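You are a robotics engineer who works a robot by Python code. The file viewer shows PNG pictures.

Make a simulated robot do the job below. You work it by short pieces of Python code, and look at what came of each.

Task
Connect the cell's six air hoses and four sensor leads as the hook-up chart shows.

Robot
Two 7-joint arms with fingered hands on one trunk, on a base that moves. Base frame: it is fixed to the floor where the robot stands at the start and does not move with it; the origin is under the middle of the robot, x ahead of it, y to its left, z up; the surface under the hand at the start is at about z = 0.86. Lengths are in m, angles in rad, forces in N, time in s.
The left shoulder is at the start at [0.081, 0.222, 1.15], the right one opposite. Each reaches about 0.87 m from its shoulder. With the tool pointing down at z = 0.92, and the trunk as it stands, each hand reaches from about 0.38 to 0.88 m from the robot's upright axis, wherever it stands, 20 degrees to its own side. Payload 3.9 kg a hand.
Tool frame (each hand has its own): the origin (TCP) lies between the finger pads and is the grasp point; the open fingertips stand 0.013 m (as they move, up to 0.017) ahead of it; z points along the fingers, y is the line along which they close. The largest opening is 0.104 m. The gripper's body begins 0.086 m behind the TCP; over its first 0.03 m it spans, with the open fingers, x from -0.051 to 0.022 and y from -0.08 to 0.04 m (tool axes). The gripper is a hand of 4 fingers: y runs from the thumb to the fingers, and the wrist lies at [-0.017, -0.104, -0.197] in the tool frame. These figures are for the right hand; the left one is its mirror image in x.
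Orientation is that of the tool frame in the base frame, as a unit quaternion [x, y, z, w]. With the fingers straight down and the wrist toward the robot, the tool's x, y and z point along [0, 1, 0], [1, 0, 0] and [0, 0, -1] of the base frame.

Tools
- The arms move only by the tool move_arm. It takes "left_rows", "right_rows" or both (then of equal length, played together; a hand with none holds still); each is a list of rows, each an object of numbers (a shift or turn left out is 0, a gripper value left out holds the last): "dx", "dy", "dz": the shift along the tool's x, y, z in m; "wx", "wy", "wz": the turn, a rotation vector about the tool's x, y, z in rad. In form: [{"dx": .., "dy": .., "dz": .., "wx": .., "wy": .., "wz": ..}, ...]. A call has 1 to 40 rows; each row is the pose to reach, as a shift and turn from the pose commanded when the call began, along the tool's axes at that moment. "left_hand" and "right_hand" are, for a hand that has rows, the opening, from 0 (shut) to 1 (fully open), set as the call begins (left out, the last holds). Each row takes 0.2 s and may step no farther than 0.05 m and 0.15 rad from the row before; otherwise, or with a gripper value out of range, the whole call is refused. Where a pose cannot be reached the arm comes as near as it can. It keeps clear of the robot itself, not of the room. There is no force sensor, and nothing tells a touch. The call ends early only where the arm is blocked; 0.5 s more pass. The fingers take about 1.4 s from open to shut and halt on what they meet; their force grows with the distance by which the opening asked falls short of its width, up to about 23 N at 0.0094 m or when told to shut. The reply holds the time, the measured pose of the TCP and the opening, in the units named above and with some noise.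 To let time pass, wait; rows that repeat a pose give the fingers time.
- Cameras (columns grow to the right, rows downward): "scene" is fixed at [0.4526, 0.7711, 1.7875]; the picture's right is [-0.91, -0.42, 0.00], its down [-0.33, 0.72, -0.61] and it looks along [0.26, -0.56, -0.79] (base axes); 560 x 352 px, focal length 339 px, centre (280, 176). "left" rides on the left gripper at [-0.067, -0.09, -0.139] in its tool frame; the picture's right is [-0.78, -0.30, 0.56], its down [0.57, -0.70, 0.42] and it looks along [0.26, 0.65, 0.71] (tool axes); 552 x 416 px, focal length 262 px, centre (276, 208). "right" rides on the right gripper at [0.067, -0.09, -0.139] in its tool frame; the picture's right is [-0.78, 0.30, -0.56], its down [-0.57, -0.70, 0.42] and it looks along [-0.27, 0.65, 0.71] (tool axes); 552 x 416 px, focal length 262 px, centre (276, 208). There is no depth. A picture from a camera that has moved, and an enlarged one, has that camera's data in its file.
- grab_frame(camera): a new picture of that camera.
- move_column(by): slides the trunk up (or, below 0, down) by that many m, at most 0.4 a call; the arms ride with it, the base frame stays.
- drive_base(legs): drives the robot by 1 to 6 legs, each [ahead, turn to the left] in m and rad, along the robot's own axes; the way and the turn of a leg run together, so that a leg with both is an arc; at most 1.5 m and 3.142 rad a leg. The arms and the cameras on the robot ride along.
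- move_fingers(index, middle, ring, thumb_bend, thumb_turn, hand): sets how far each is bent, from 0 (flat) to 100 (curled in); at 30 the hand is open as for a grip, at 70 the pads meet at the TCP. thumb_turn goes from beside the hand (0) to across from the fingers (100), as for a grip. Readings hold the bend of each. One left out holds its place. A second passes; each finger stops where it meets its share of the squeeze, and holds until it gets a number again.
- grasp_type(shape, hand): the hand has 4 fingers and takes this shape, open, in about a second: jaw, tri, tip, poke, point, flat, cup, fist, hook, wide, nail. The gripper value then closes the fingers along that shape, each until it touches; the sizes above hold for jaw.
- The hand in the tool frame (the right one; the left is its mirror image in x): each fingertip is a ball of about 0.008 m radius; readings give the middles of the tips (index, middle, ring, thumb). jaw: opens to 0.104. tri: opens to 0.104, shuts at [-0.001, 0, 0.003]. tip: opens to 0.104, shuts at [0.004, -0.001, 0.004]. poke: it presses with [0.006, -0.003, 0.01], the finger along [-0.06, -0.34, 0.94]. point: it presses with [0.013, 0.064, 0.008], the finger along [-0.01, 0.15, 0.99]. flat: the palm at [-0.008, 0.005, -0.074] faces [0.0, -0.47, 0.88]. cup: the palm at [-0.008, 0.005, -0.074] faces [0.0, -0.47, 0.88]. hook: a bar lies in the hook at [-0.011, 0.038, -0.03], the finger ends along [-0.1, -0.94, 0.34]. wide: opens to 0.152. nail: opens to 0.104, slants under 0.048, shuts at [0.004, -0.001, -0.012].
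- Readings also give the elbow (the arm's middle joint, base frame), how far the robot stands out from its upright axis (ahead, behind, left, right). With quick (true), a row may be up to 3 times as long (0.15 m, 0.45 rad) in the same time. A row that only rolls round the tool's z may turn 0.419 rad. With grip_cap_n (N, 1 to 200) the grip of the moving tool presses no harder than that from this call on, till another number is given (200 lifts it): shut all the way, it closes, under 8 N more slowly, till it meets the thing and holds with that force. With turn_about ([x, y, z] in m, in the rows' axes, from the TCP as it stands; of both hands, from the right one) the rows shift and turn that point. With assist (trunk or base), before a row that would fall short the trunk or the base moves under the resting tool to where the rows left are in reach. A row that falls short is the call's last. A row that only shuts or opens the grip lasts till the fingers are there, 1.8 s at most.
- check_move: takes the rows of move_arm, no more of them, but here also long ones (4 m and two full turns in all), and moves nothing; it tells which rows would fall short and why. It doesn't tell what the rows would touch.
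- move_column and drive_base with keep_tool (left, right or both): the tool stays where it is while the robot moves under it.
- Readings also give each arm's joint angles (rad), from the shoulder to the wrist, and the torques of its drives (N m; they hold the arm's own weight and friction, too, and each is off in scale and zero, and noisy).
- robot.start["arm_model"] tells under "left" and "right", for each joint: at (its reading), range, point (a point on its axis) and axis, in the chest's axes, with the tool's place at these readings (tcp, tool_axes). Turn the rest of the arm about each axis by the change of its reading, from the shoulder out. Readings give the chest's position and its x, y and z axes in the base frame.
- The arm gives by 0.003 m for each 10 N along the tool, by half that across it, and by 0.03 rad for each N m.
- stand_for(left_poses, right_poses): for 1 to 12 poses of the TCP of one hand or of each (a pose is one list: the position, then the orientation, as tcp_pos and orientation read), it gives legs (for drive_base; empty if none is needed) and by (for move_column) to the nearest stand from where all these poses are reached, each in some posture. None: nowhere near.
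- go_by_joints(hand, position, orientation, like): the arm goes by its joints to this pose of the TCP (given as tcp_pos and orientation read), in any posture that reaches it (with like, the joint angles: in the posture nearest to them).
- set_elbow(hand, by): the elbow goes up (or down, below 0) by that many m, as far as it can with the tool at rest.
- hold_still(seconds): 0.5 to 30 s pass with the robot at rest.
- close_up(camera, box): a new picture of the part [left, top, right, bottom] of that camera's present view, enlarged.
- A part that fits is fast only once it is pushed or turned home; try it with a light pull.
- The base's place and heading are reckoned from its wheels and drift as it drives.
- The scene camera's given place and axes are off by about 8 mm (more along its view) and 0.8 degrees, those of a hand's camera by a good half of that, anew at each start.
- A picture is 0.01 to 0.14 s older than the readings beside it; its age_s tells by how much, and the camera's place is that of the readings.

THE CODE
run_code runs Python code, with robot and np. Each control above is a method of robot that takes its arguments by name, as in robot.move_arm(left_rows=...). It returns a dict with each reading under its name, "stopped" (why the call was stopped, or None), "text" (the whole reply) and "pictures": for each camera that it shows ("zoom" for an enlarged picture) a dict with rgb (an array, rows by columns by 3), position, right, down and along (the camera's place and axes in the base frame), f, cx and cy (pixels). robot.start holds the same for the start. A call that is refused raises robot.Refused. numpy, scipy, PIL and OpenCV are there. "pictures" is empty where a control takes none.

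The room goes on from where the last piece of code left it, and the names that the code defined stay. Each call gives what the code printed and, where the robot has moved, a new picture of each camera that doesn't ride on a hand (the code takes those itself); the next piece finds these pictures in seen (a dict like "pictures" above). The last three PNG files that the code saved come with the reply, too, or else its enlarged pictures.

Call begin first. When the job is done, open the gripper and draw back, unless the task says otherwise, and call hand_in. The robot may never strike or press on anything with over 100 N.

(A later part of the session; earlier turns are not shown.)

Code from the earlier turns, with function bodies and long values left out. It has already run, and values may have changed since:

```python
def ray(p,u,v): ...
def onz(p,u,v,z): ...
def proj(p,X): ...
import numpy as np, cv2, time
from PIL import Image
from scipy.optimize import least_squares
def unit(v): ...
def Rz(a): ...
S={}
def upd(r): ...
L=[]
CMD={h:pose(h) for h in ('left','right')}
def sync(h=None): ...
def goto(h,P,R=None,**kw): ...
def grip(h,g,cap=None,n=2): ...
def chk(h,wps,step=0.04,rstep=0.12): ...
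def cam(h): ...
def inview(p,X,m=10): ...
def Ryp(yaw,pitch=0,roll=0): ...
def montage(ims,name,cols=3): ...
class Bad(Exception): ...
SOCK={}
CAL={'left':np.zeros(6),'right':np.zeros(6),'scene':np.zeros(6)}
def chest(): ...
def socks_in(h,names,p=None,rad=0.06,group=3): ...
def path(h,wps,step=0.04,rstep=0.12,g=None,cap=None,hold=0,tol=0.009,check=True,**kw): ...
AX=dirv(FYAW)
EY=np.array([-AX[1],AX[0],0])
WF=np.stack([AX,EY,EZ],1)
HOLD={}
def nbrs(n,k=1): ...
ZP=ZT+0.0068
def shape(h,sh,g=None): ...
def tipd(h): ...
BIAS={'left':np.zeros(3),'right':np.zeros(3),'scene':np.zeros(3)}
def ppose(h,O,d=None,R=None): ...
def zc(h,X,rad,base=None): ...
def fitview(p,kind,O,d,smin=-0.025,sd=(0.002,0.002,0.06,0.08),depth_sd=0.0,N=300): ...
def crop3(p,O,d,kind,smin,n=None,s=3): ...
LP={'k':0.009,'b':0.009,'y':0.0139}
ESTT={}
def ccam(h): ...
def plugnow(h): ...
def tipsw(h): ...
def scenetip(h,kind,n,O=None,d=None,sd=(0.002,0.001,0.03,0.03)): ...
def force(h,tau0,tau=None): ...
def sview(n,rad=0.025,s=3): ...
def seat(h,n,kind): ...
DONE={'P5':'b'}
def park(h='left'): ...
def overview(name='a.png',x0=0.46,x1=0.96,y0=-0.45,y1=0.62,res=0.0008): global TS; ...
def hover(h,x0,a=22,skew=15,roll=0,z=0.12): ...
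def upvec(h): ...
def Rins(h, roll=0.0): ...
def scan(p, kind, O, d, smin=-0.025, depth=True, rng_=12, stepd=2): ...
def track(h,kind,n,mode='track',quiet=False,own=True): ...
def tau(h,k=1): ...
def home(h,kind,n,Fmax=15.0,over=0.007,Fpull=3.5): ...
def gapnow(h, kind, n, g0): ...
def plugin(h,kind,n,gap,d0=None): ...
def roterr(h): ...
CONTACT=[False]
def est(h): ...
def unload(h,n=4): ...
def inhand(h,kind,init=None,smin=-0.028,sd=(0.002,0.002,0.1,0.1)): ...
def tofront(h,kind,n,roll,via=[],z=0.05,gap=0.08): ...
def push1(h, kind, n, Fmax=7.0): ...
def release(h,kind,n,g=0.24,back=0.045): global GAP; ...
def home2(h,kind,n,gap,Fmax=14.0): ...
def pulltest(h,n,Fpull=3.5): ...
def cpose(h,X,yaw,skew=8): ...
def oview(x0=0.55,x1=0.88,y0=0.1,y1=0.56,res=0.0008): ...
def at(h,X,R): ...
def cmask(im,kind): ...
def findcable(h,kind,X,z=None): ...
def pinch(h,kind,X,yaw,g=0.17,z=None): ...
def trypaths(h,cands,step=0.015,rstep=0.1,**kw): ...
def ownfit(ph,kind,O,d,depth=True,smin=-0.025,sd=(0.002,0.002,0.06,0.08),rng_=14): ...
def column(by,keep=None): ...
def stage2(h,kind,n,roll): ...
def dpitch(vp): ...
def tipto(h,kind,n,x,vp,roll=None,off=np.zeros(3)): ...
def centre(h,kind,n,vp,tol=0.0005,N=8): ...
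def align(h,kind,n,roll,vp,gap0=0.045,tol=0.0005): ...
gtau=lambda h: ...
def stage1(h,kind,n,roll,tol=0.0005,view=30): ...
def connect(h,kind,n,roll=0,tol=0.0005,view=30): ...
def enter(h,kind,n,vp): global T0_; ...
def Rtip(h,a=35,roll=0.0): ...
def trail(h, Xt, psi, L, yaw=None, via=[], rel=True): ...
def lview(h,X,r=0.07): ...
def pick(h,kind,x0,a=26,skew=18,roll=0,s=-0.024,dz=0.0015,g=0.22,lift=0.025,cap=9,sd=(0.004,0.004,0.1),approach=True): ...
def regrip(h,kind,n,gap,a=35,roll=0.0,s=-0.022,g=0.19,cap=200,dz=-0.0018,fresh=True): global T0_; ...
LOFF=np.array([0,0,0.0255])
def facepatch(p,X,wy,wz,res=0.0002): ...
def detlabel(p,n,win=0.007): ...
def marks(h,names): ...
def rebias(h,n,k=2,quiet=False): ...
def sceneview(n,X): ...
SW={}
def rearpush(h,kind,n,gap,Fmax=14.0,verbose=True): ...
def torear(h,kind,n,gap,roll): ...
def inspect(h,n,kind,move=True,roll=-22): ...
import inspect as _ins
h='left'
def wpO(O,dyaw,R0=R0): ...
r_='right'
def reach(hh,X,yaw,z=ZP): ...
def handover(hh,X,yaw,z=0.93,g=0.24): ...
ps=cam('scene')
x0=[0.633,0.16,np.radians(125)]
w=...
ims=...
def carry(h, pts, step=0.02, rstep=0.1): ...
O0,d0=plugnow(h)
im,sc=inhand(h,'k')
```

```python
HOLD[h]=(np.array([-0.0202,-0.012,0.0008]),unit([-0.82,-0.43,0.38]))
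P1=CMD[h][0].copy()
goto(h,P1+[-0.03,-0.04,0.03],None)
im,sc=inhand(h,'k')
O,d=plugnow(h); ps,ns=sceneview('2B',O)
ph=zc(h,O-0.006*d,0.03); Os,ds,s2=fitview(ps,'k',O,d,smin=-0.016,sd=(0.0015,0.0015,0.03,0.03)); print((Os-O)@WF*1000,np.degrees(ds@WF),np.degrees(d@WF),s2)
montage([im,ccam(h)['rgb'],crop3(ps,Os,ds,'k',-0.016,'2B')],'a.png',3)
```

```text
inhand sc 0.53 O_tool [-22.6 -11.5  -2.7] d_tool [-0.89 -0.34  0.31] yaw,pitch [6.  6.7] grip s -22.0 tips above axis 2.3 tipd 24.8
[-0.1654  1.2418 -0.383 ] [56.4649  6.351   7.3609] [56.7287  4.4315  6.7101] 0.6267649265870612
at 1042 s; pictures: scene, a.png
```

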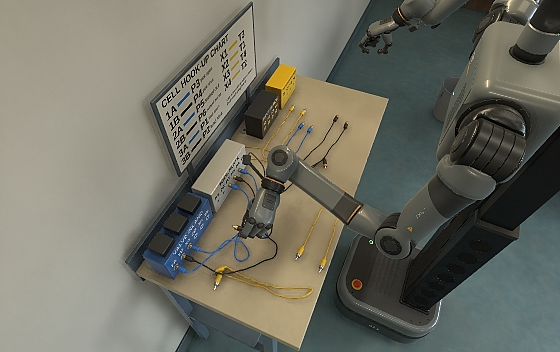

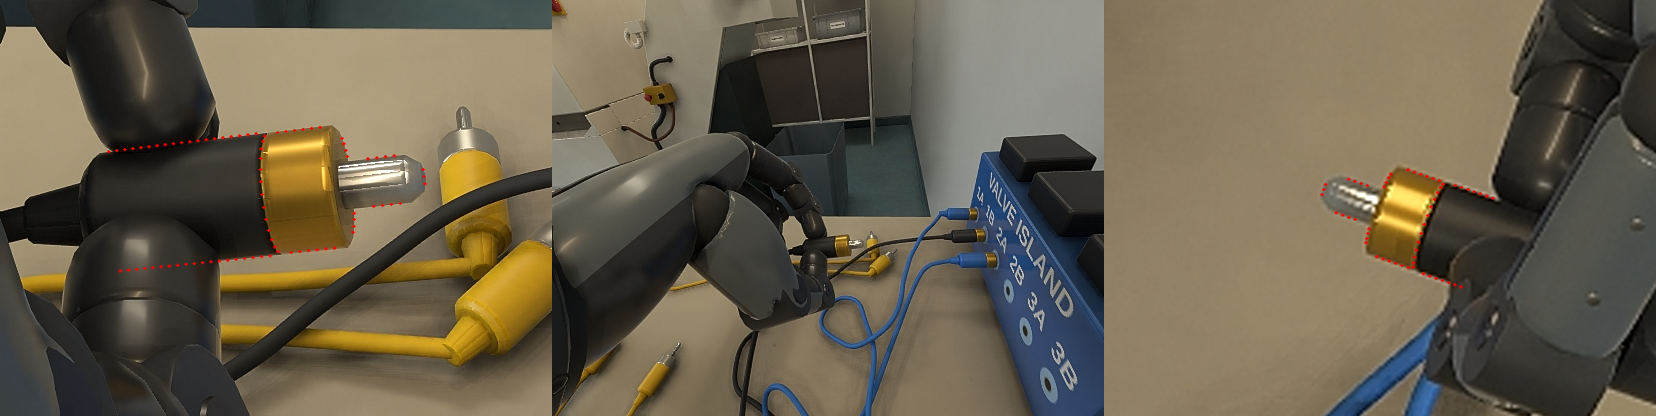

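```python
tofront(h,'k','2B',14,z=0.035,gap=0.07)
ims=align(h,'k','2B',14,0.0)
montage(ims+[ccam(h)['rgb'],zc(h,SOCK['2B']-0.02*AX+0.015*EY,0.05)['rgb'],zc('scene',SOCK['2B']-0.02*AX,0.03)['rgb'][:, :552]],'a.png',3)
```

```text
bias [1.  1.  0.1] 8 maxres 0.44
   stereo dir [1.8 0.4] size-depth diff -1.3
tip [-48.3  13.3 -15. ] dir [ 4.8 -2.5] sc 0.47 0.28 ns 7 res [2.9 1.5 0.5] hold [-16.1  -2.3  12.1] tipd 24.0
Traceback (most recent call last):
  File "code133", line 2, in <module>
    ims=align(h,'k','2B',14,0.0)
  File "code93", line 8, in align
    if min(sc)<0.33: HOLD[h],BIAS[h]=old; montage(ims,'a.png'); raise Bad('poor fit %s'%(sc,))
                                                                ^^^^^^^^^^^^^^^^^^^^^^^^^^^^^^
Bad: poor fit (np.float64(0.4686354332144003), np.float64(0.27828070101866503))
at 1044 s; pictures: scene, a.png
```

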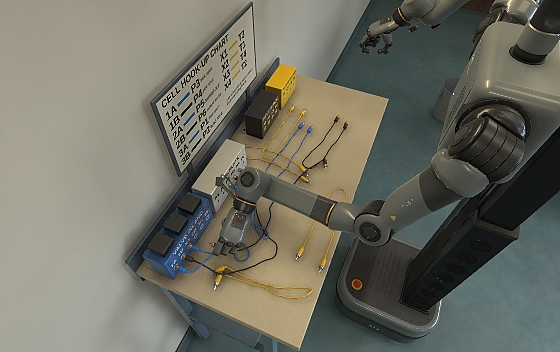

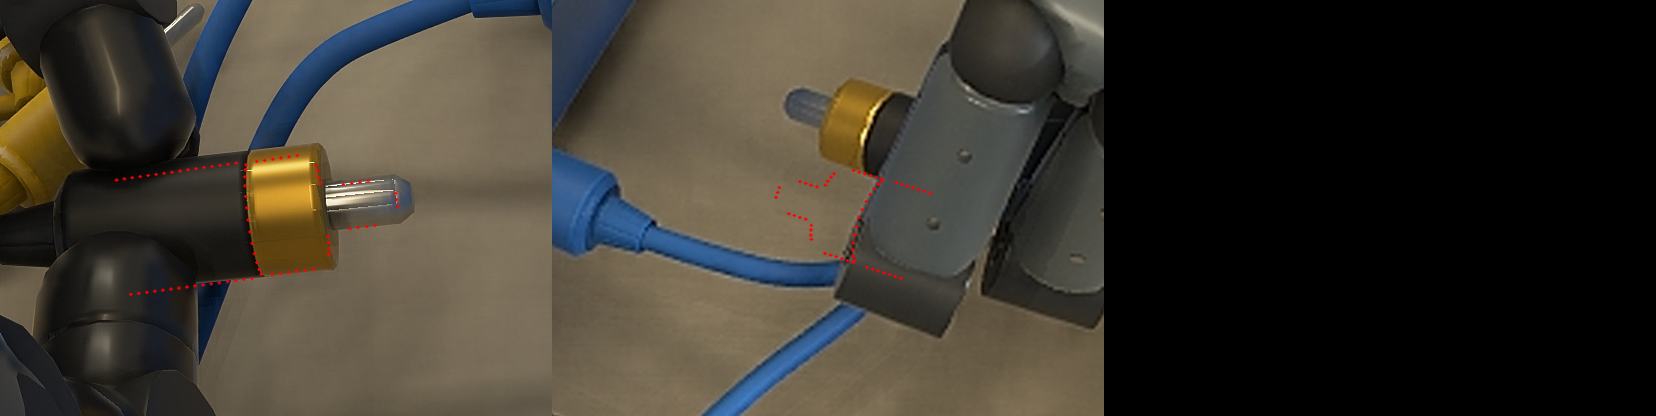

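```python
_ownfit0=ownfit
def ownfit(ph,kind,O,d,depth=True,smin=-0.025,sd=(0.002,0.002,0.06,0.08),rng_=14):
    if depth:
        O2,d2,s=_ownfit0(ph,kind,O,d,True,smin,sd,rng_)
        if abs(np.linalg.norm(O2-ph['position'])-np.linalg.norm(O-ph['position']))<0.005: return O2,d2,s
    return _ownfit0(ph,kind,O,d,False,smin,sd,rng_)
print(HOLD[h])
ims=align(h,'k','2B',14,0.0)
montage(ims+[ccam(h)['rgb'],zc(h,SOCK['2B']-0.02*AX+0.015*EY,0.05)['rgb'],sview('2B')],'a.png',3)
```

```text
(array([-0.0226, -0.0115, -0.0027]), array([-0.89  , -0.337 ,  0.3071]))
bias [1.3 1.1 0.4] 8 maxres 0.37
   stereo dir [ 4.  -4.4] size-depth diff 2.1
tip [-44.9   3.9  -4.6] dir [ 4.9 -5.3] sc 0.47 0.45 ns 7 res [0.2 0.1 0. ] hold [-21.3  -9.9   0.8] tipd 24.0
tip [-14.7   0.4   0.1] dir [ 0.6 -2.3] sc 0.48 0.42 ns 7 res [ 0.5 -0.1  0.2] hold [-21.   -9.9   1. ] tipd 24.0
   centre [-1.5  1.   0.8] 0.46
   centre [-4.1  0.9  0.1] 0.47
   centre [-1.7  0.2 -0.1] 0.47
at 1049 s; pictures: scene, a.png
```

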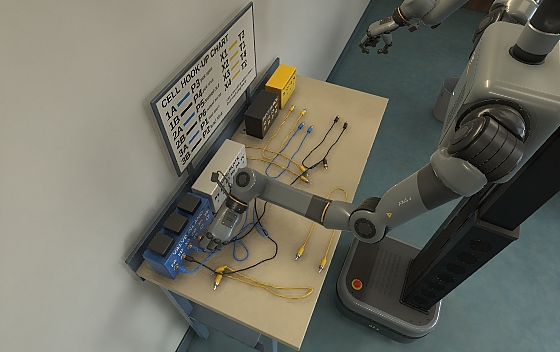

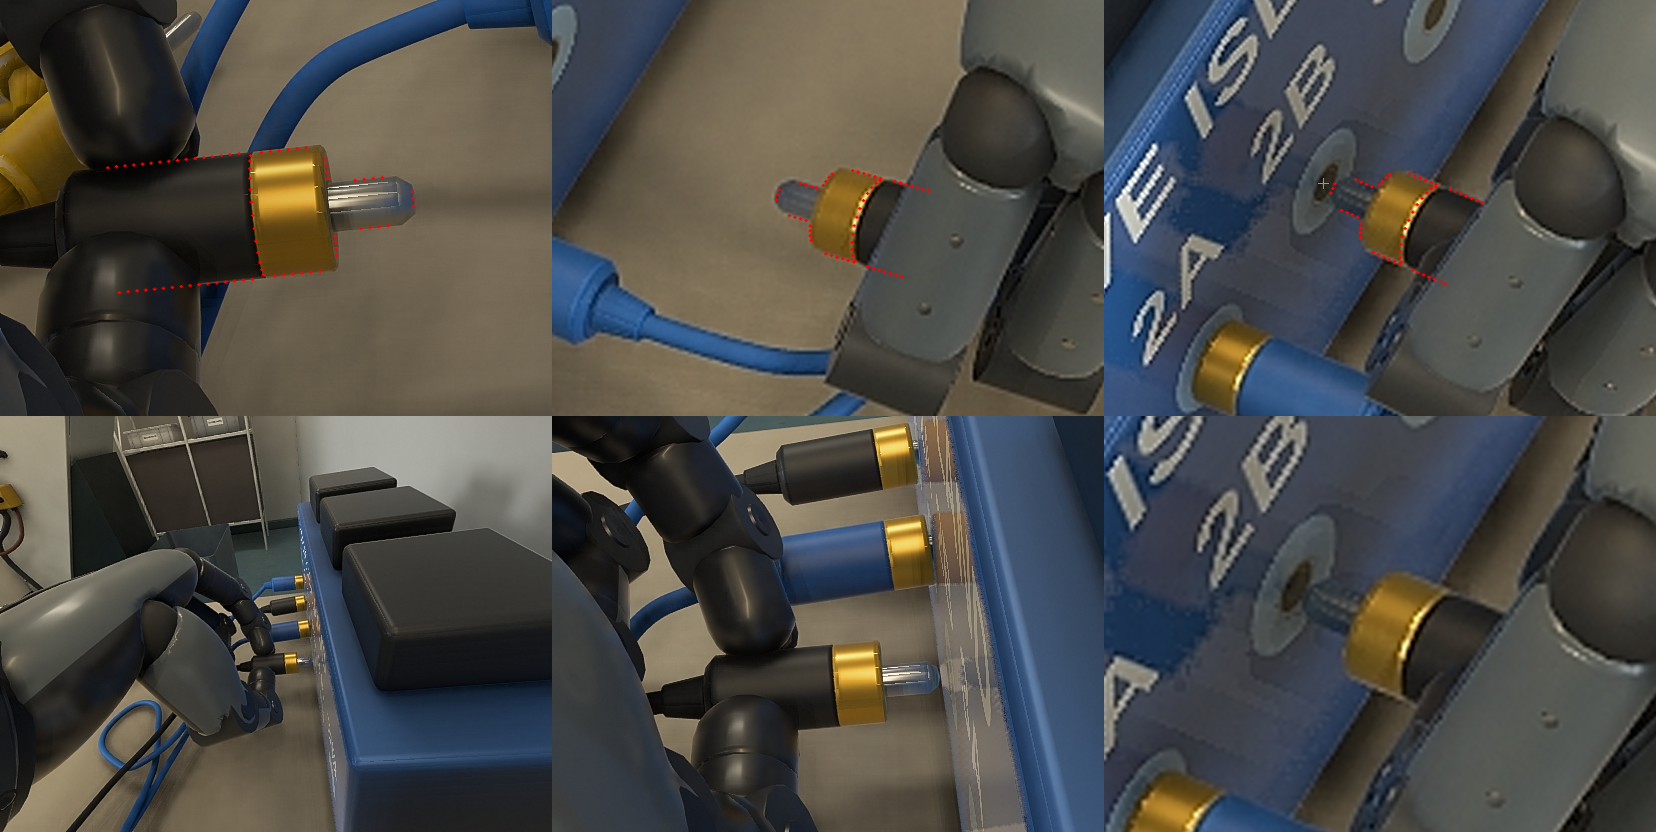

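```python
ok,im=enter(h,'k','2B',0.0); print(ok)
if ok:
    push1(h,'k','2B'); ims=[im]+release(h,'k','2B',g=0.22); montage(ims,'a.png',3)
else: montage([im],'a.png')
```

```text
in 0.8 side 0.3 sc 0.45 hand [ 0.9  0.7 -0.2] F [-0.4 -0.7  0.8]
  in 1.0 side 0.0 sc 0.43 hand [ 2.3  0.7 -0.3] F [ 1.7  0.8 -0. ]
  in 2.1 side 0.1 sc 0.38 hand [3.6 0.7 0.5] F [ 2.7  1.  -0. ]
False
at 1051 s; pictures: scene, a.png
```

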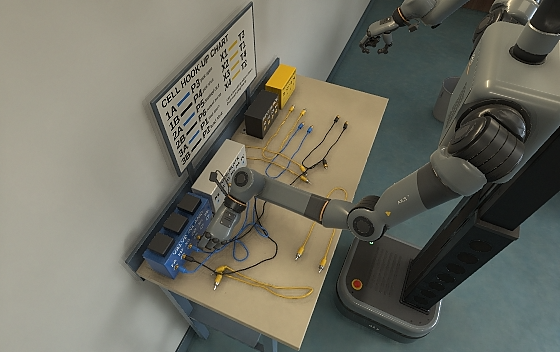

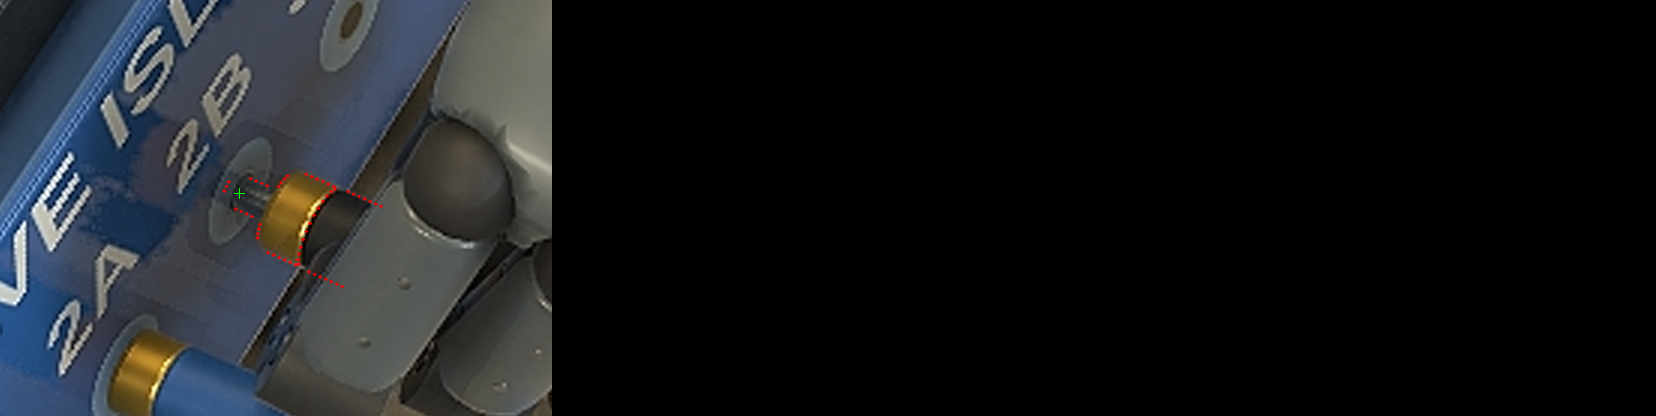

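```python
push1(h,'k','2B'); i0=sview('2B'); ims=[i0]+release(h,'k','2B',g=0.22); montage(ims,'a.png',3)
```

```text
push1 [(-5.3, 2.7), (-3.8, 4.4), (-2.5, 6.3), (-2.3, 5.7), (-0.5, 6.4), (-0.0, 6.9), (2.4, 7.9)] [ 7.9  1.8 -0.2]
bias [0.7 0.7 1. ] 5 maxres 0.21
SEAT 2B [-4.8  0.3 -1.1] [3.9 2.2] sc 0.61
at 1061 s; pictures: scene, a.png
```

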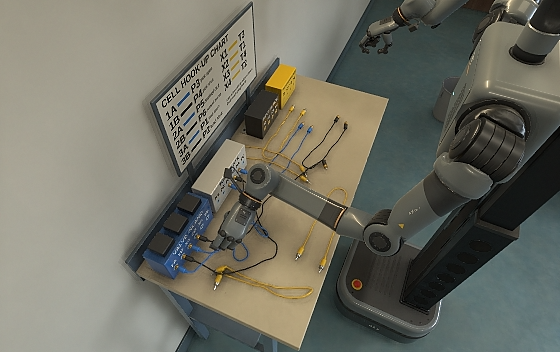

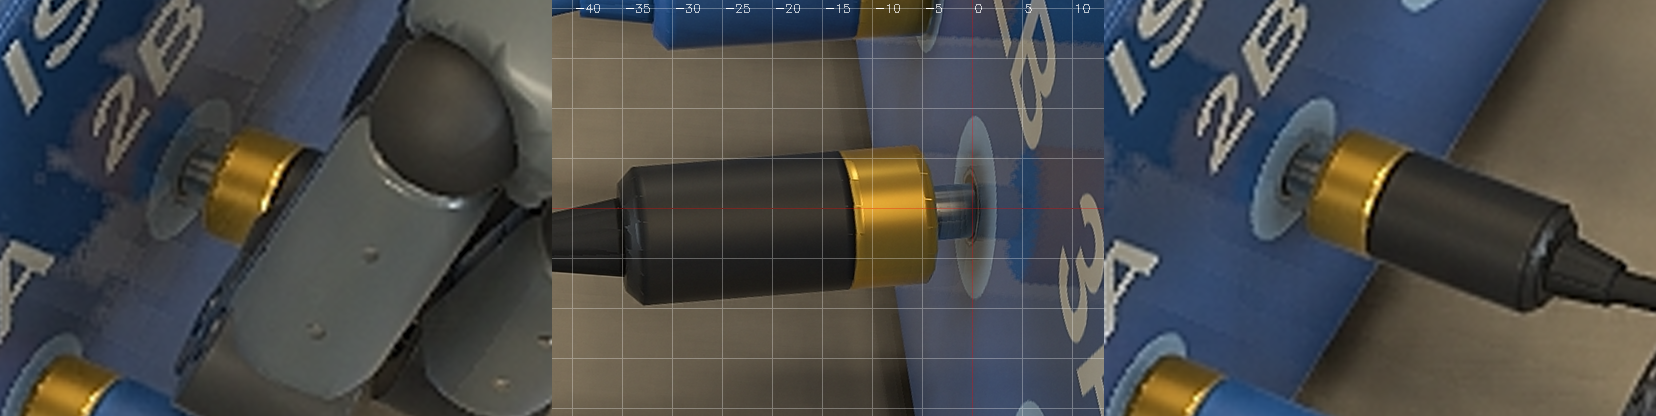

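```python
def rebias(h,n,k=2,quiet=False):
    ob=marks(h,nbrs(n,k))
    for it in range(3):
        if not ob: print('no marks seen'); return False
        A=np.eye(3)*0.02; b=np.zeros(3); ds=[]
        for m,(t,uv,X) in ob.items():
            o,d=ray(t,*uv); d=unit(d); M=np.eye(3)-np.outer(d,d); A+=M; b+=M@(X-o); ds.append(d)
        r=unit(np.mean(ds,0))
        if r@AX<0.3 or len(ob)<4: A+=0.5*np.outer(r,r)
        sh=np.linalg.solve(A,b)
        res={m:np.linalg.norm(np.cross(X-ray(t,*uv)[0]-sh,ray(t,*uv)[1]))*1000 for m,(t,uv,X) in ob.items()}
        w=max(res,key=res.get)
        if res[w]<0.6 or len(ob)<3: break
        ob.pop(w)
    BIAS[h]=BIAS[h]+sh
    if not quiet: print('bias',(BIAS[h]@WF*1000).round(1),len(ob),'maxres %.2f'%max(res.values()))
    return True
ims=[regrip(h,'k','2B',GAP[0],roll=0,s=-0.0385,g=0.15,cap=10,dz=-0.0022,fresh=True)]
ims+=[zc(h,SOCK['2B']-0.028*AX,0.03)['rgb'],sview('2B')]
montage(ims,'a.png',3)
```

```text
bias [ 1.9  1.5 -0.6] 5 maxres 0.15
  tips off [-0.6  1.8  0.8]
  tips off [ 0.2  0.4 -0.1]
  gripped 17.4 [-0.2 -0.7 -0.9]
at 1072 s; pictures: scene, a.png
```

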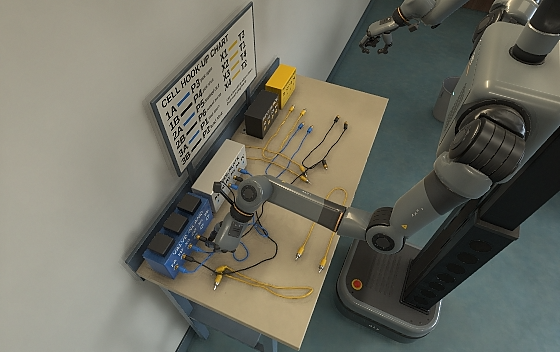

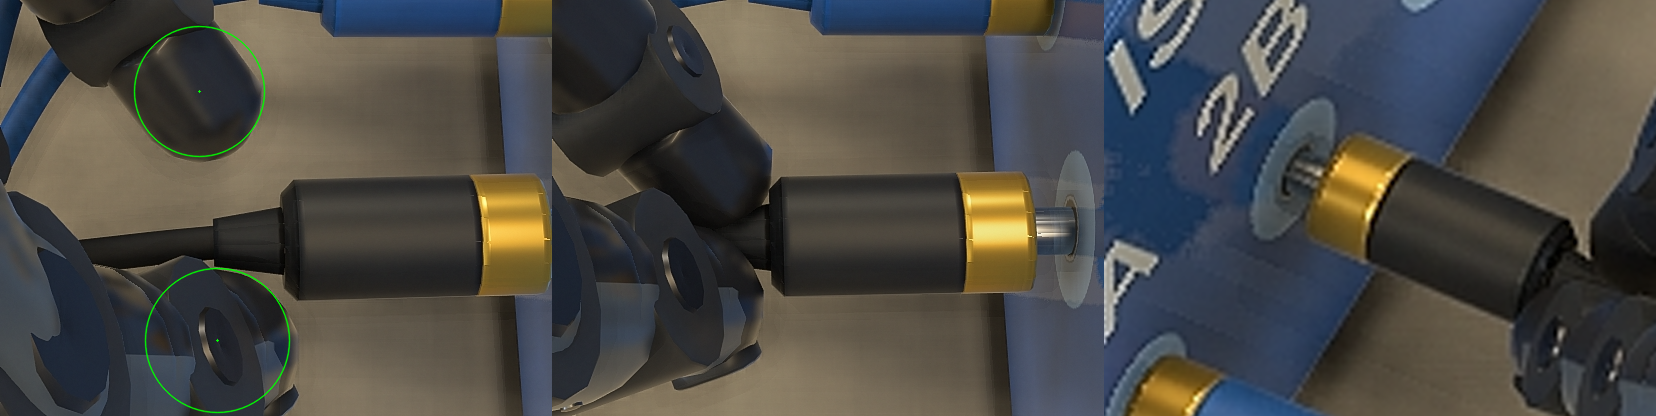

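```python
im,gap,ok=rearpush(h,'k','2B',GAP[0]); print(gap,ok,tipd(h))
montage([im,sview('2B')],'a.png',3)
```

```text
gap/dir/F -4.7/(1,7)/-0 -5.8/(0,6)/3 -3.8/(0,5)/6 -4.6/(-1,3)/7 -4.0/(-1,3)/9 -3.5/(0,-2)/12 0.2/(0,1)/9 0.9/(-1,1)/12 0.9/(-0,-0)/14 1.4/(-2,3)/16 1.4/(-1,2)/16 F [16.  -2.  -0.9] sc 0.55
0.0014428112097218783 True 14.4
at 1078 s; pictures: scene, a.png
```

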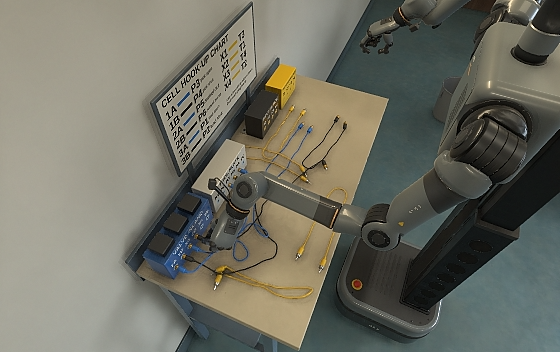

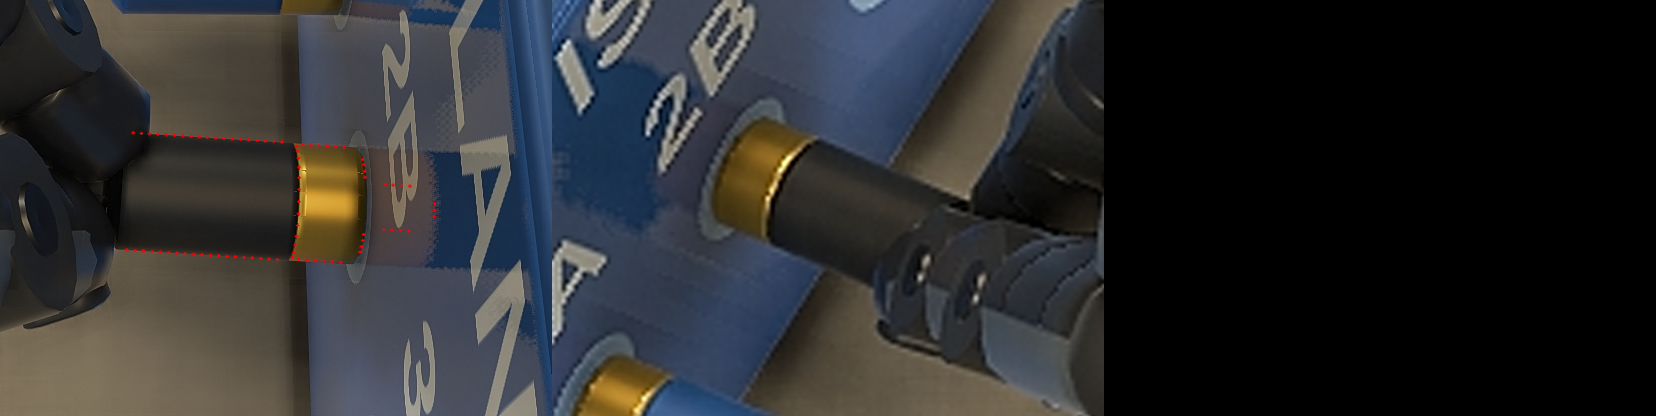

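```python
def finish(h,kind,n):
    unload(h); CONTACT[0]=False
    ims=release(h,kind,n,g=0.15)[:1]; ims.append(inspect(h,n,kind)); return ims
def stage2(h,kind,n,roll=0,dz=-0.003):
    if not (GAP[1]>0.35 and GAP[0]>-LP[kind]+0.002): raise Bad('not in: %s'%(GAP,))
    g0=GAP[0]; ims=[regrip(h,kind,n,g0,roll=roll,s=-0.0385,g=0.15,cap=10,dz=dz,fresh=True)]
    im,gap,ok=rearpush(h,kind,n,g0); ims.append(im); print('pushed',round(gap*1000,1),ok,tipd(h))
    if not ok: montage(ims+[sview(n)],'a.png',3); raise Bad('not home')
    ims+=finish(h,kind,n)[1:]; DONE[n]=kind; return ims
ims=finish(h,'k','2B'); DONE['2B']='k'; montage(ims,'b.png',2)
park(); shape(h,'nail',0.26); overview()
```

```text
bias [ 1.3  1.3 -0.9] 5 maxres 0.13
SEAT 2B [ 0.1 -0.5  0.4] [-1.   3.5] sc 0.51
INSPECT 2B gap 0.37 dir [-0.4  5. ] sc 0.59
at 1092 s; pictures: scene, b.png, a.png
```

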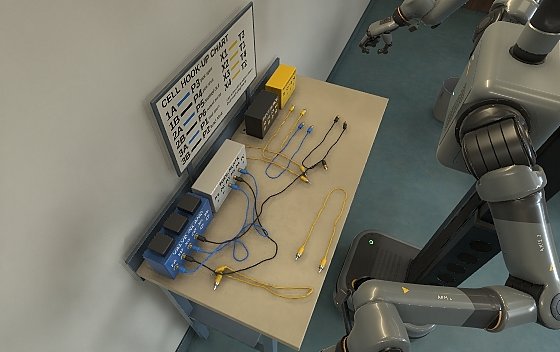

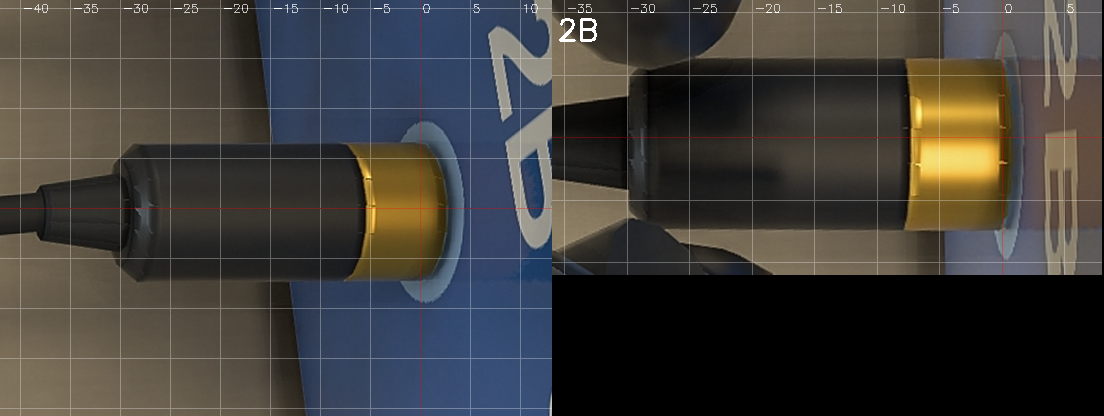

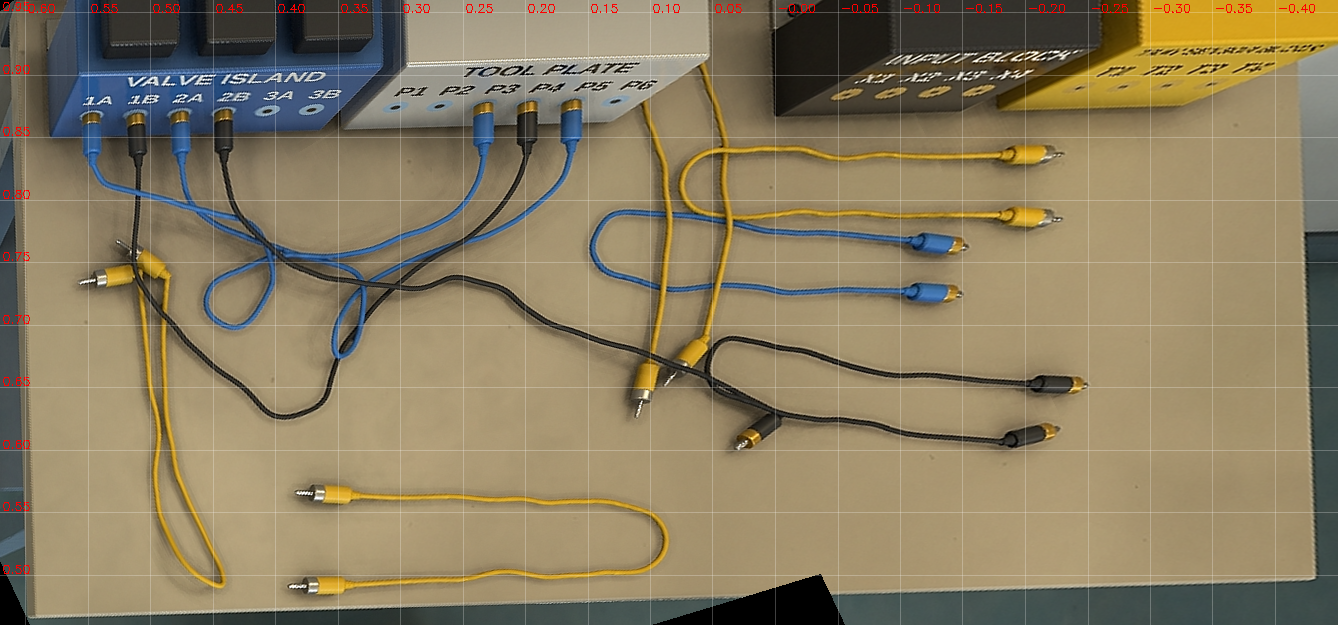

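```python
i1=zc('scene',[0.64,0.03,ZP],0.04)['rgb']
path(h,[(np.array([0.58,0.30,1.12]),Ryp(-10,0))],step=0.04)
path(r_,[(np.array([0.58,-0.36,1.12]),Ryp(10,0))],step=0.04)
print(S['stands out'])
def drive(legs):
    r=upd(robot.drive_base(legs=legs)); print(r['stopped'],r['robot x, y, heading'],r['stands out']); sync(); ESTT.clear()
th=np.radians(40); L=0.15/np.sin(th)
drive([[0,th+0.007],[-L,0],[0,-th]])
montage([i1],'a.png',1)
```

```text
Traceback (most recent call last):
  File "code140", line 2, in <module>
    path(h,[(np.array([0.58,0.30,1.12]),Ryp(-10,0))],step=0.04)
    ~~~~^^^^^^^^^^^^^^^^^^^^^^^^^^^^^^^^^^^^^^^^^^^^^^^^^^^^^^^
  File "code33", line 13, in path
    if 'every row' not in c: raise Bad('unreach: '+c[:300])
                             ^^^^^^^^^^^^^^^^^^^^^^^^^^^^^^
Bad: unreach: left hand would fall short: row 8, 11 (row 8: the arm would meet the robot's body; short by 0.024 m and 0.07 rad; another posture of the arm reaches the last pose; with assist the robot looks for a place from which the rows are in reach)
left fingertips at the last pose, as now bent (base frame): [[
at 1092 s; pictures: scene, 2786_zoom.png
```

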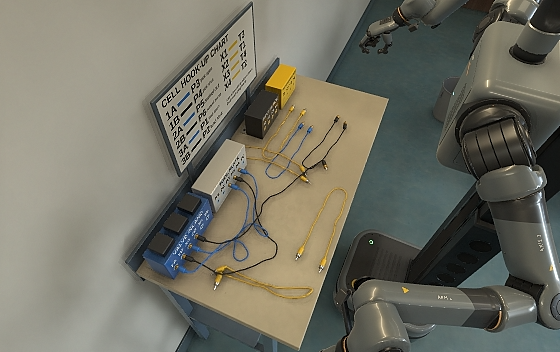

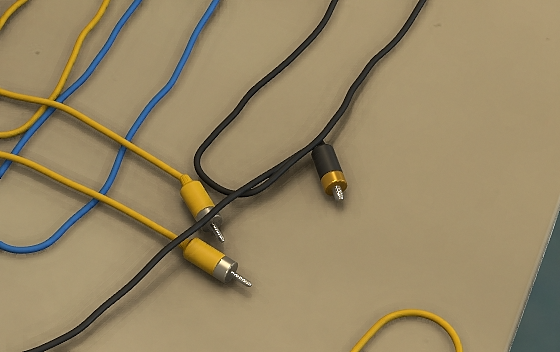

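```python
path(h,[(np.array([0.64,0.34,1.04]),Ryp(0,0))],step=0.04)
print(CMD[r_][0],S['stands out'])
def drive(legs):
    r=upd(robot.drive_base(legs=legs)); print(r['stopped'],r['robot x, y, heading'],r['stands out']); sync(); ESTT.clear()
th=np.radians(40); L=0.15/np.sin(th)
drive([[0,th+0.007],[-L,0],[0,-th]])
```

```text
[ 0.6  -0.4   1.07] [0.509, 0.235, 0.521, 0.525]
None [0.016, -0.1539, -0.016] [0.508, 0.235, 0.521, 0.525]
at 1101 s; pictures: scene
```

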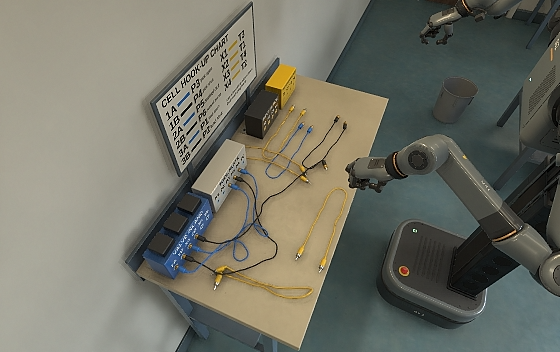

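```python
drive([[0,0.03],[0.18,0]])
print(CMD[h][0],CMD[r_][0],chest()[0])
def face_view(h,n,dist=0.16,up=0.10,yaw=0):
    # pose that makes the hand camera look at socket n from the front
    R=Ryp(yaw,10); return R
P,R=np.array([0.66,0.20,1.0]),Ryp(0,0)
goto(h,P,R); p=ccam(h)
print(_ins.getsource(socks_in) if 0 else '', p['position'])
im=np.asarray(p['rgb']).astype(np.uint8).copy(); im=cv2.resize(im,None,fx=2,fy=2)
for n in SOCK:
    if inview(p,SOCK[n],2):
        u,v=proj(p,SOCK[n])*2; cv2.drawMarker(im,(int(u),int(v)),(255,0,0),0,10,1)
Image.fromarray(im).save('a.png')
```

```text
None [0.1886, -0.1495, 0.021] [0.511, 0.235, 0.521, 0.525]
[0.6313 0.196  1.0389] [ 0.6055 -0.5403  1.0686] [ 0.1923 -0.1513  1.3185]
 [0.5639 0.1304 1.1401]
at 1104 s; pictures: scene, a.png
```

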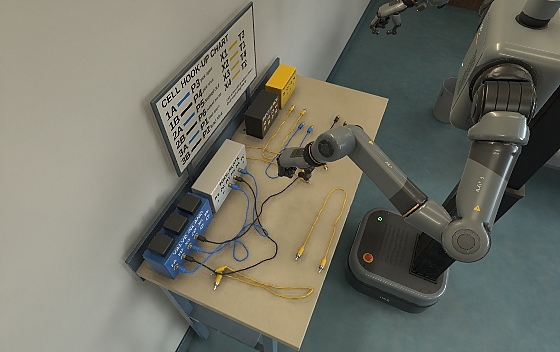

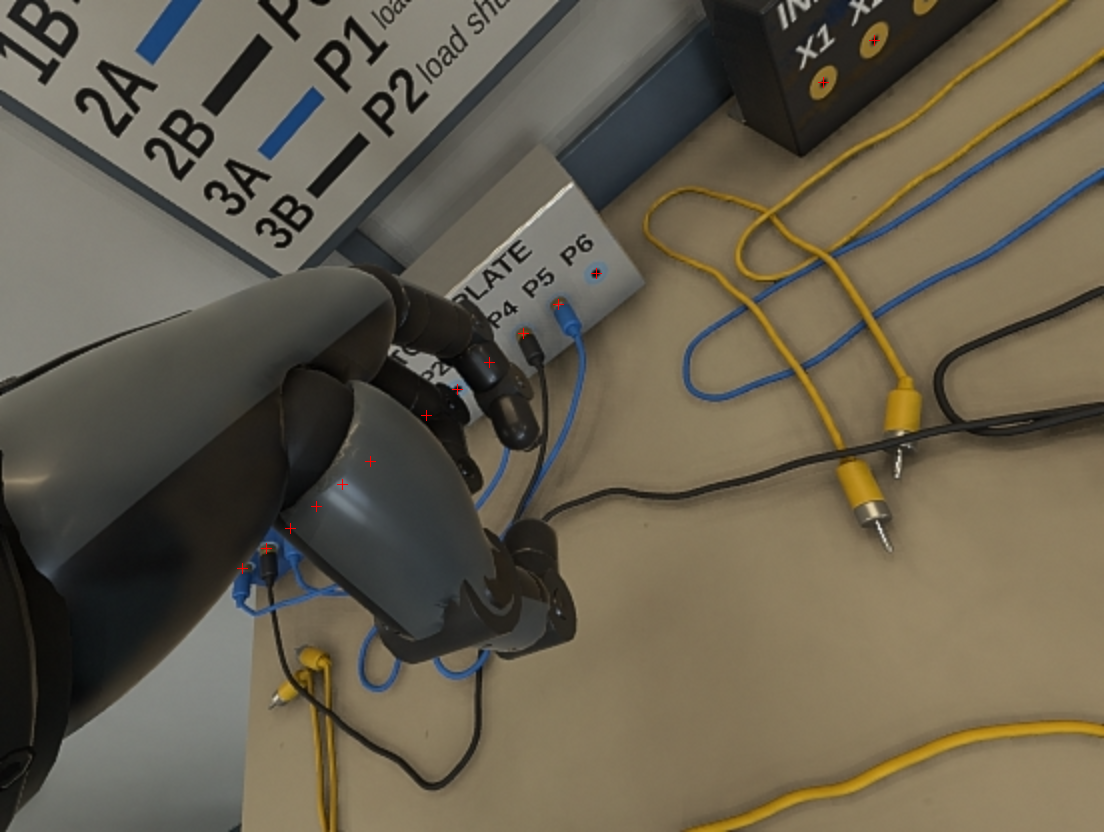

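```python
BIAS[h]=WF@np.array([0.0012,0.0012,0.0005])
def survey(h,spec):
    obs=[]
    for n,back,up,roll,yaw in spec:
        R=Rz(np.radians(yaw))@Rtip(h,25,roll); P=SOCK[n]-back*AX+[0,0,up]
        goto(h,P,R,step=0.035,hold=1)
        p=ccam(h); names=[m for m in SOCK if np.linalg.norm(SOCK[m]-p['position'])<0.36 and inview(p,SOCK[m],10)]
        ob=marks(h,names); print(n,len(ob),end='; ')
        obs+=[(m,)+tuple(ray(t,*uv))+(X,) for m,(t,uv,X) in ob.items()]
    return obs
def solveG(obs):
    c=np.mean([o[3] for o in obs],0)
    def f(x): return np.concatenate([np.cross(c+Rz(x[3])@(X-c)+x[:3]-o,unit(d)) for m,o,d,X in obs])
    r=least_squares(f,np.zeros(4),loss='soft_l1',f_scale=0.0007,x_scale=0.01)
    print('\nG',(r.x[:3]*1000).round(1),'deg %.2f'%np.degrees(r.x[3]),'rms %.2f'%(np.sqrt((f(r.x)**2).mean()*3)*1000),len(obs)); return c,r.x
obs=survey(h,[('X2',0.16,0.07,0,-45),('P6',0.13,0.06,5,-20),('P3',0.13,0.06,10,0),('3B',0.12,0.06,10,0),('P1',0.15,0.07,0,-50)])
c,x=solveG(obs)
```

```text
X2 8; P6 7; P3 8; 3B 8; P1 10; 
G [ 2.3 -0.1 -1.2] deg -0.11 rms 0.54 41
at 1115 s; pictures: scene, 2827_zoom.png, 2828_zoom.png, 2829_zoom.png
```

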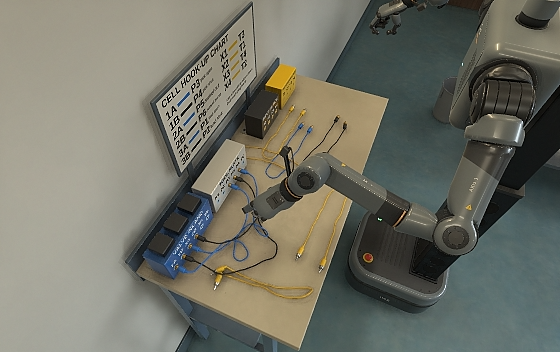

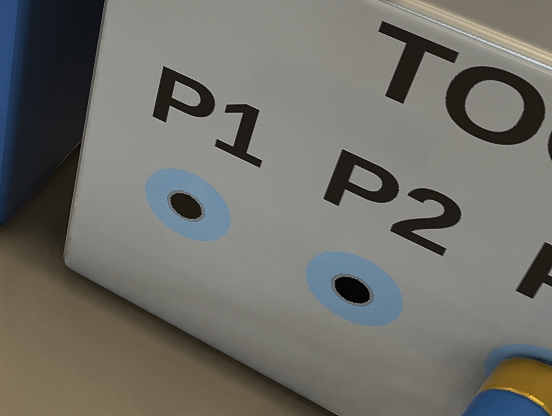

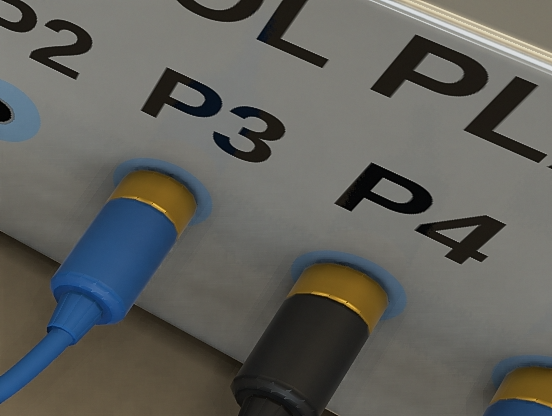

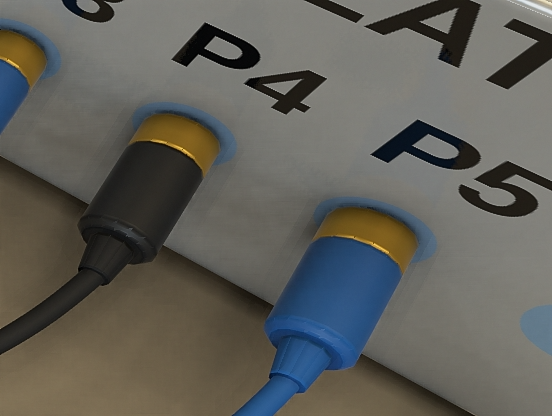

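```python
BIAS[h]=BIAS[h]-np.r_[x[:2],-0.0005]; BIAS[r_]=BIAS[r_]-np.r_[x[:2],0]; B0=BIAS[h].copy(); print(B0)
path(h,[cpose(h,[0.68,0.22,ZP+0.10],np.radians(-110))],step=0.035)
ims=pinch(h,'k',[0.689,0.148],np.radians(-110))
montage(ims,'a.png',3)
```

```text
[-0.0011  0.0013  0.001 ]
cable [0.6924 0.147 ] -108.7
  tips [0.9 2.3]
  tipd 17.8
at 1124 s; pictures: scene, a.png
```

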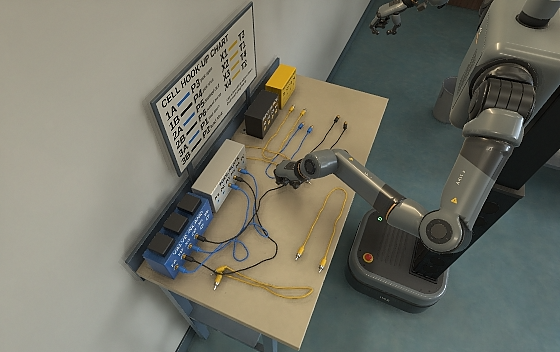

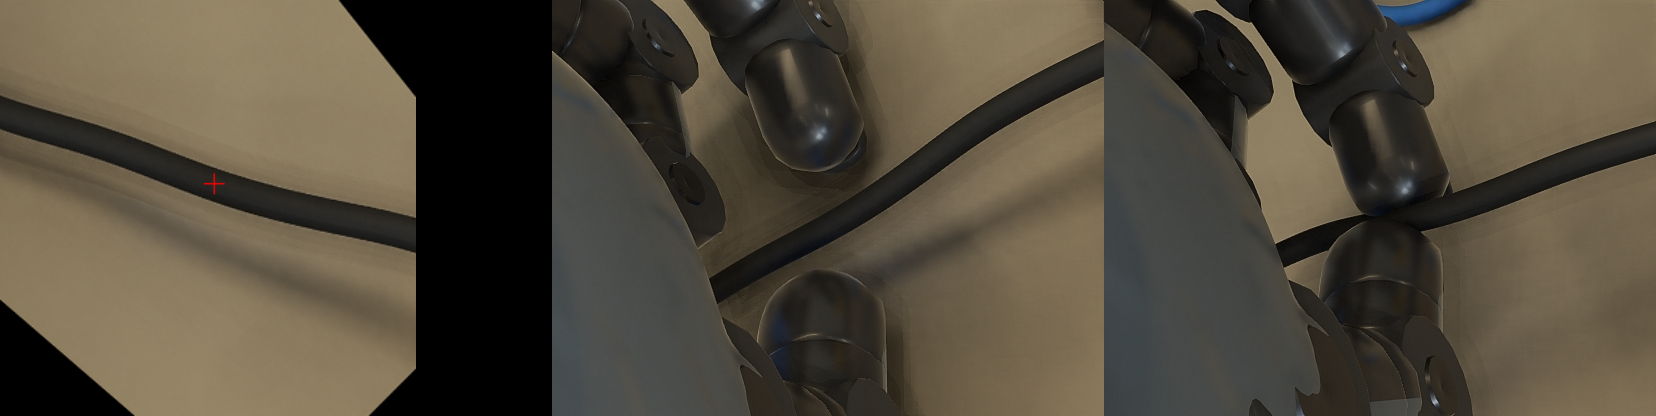

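```python
R=CMD[h][1]
path(h,[at(h,[0.685,0.15,0.97],R),at(h,[0.675,0.185,1.05],R),at(h,[0.675,0.205,1.09],R)],step=0.012)
montage([zc('scene',[0.66,0.12,0.92],0.16)['rgb'],ccam(h)['rgb']],'a.png',2)
```

```text
at 1129 s; pictures: scene, a.png
```

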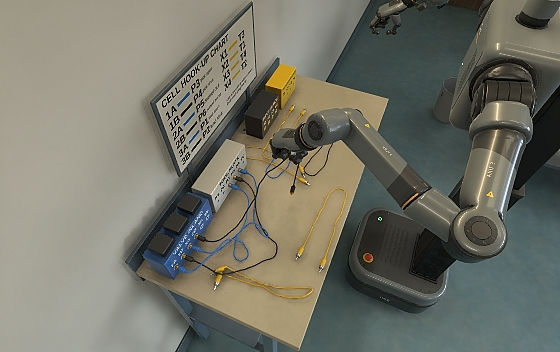

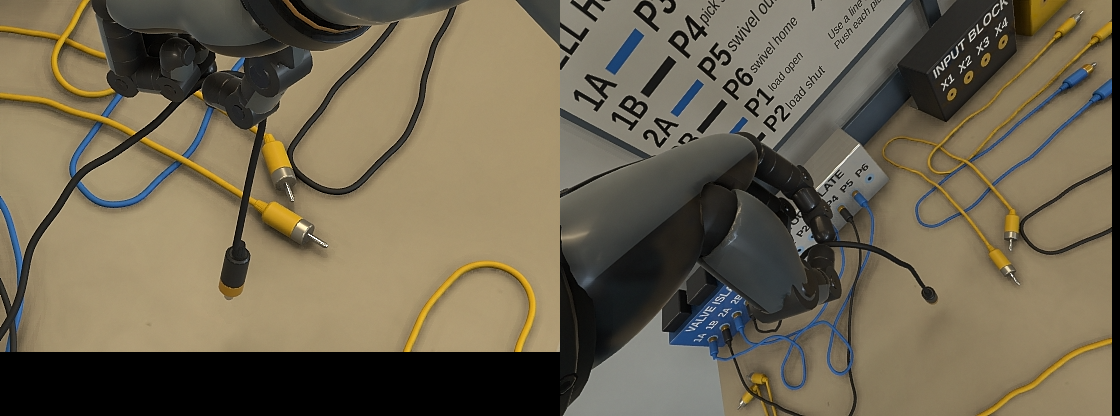

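```python
R=CMD[h][1]
path(h,[at(h,[0.668,0.235,1.075],R),at(h,[0.668,0.245,1.035],R),at(h,[0.675,0.31,0.985],R),at(h,[0.68,0.365,0.92],R),at(h,[0.682,0.385,0.895],R)],step=0.008)
grip(h,0.22,cap=200,n=4); goto(h,CMD[h][0]+[0,0,0.06],None,step=0.012)
path(h,[(np.array([0.5,0.5,1.02]),Ryp(20,0))])
overview()
```

```text
at 1143 s; pictures: scene, a.png
```

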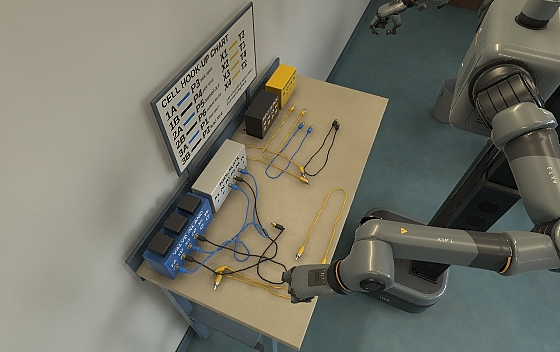

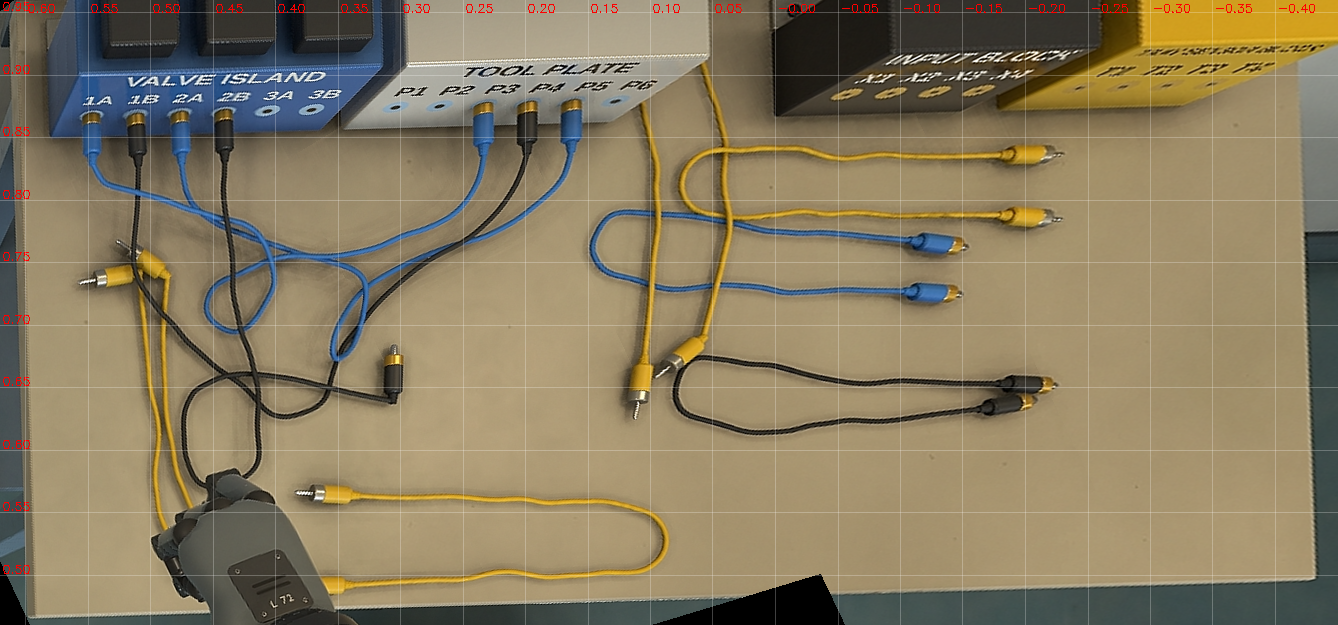

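```python
BIAS[h]=B0.copy()
x0=[0.663,0.305,np.radians(0)]
path(h,[hover(h,x0,a=26,skew=12,z=0.10)],step=0.04)
try:
    ims=pick(h,'k',x0,skew=12,s=-0.023,sd=(0.005,0.005,0.12)); montage(ims+[ccam(h)['rgb']],'a.png',2)
except Bad as e: print('BAD',e)
```

```text
seen [0.6599 0.3054] -2.0 sc 0.56
  down [-0.4  1.4  3.5] [4.9 2. ]
  down [-0.2  0.8  3.4] [4.4 2.4]
  down [-0.4  0.6  2.3] [3.7 1. ]
  closed 25.3 [2.9 1.2]
inhand sc 0.47 O_tool [-21.3 -10.2  -0.3] d_tool [-0.85 -0.31  0.42] yaw,pitch [-7.9 -0.3] grip s -21.5 tips above axis 2.7 tipd 23.9
at 1156 s; pictures: scene, a.png
```

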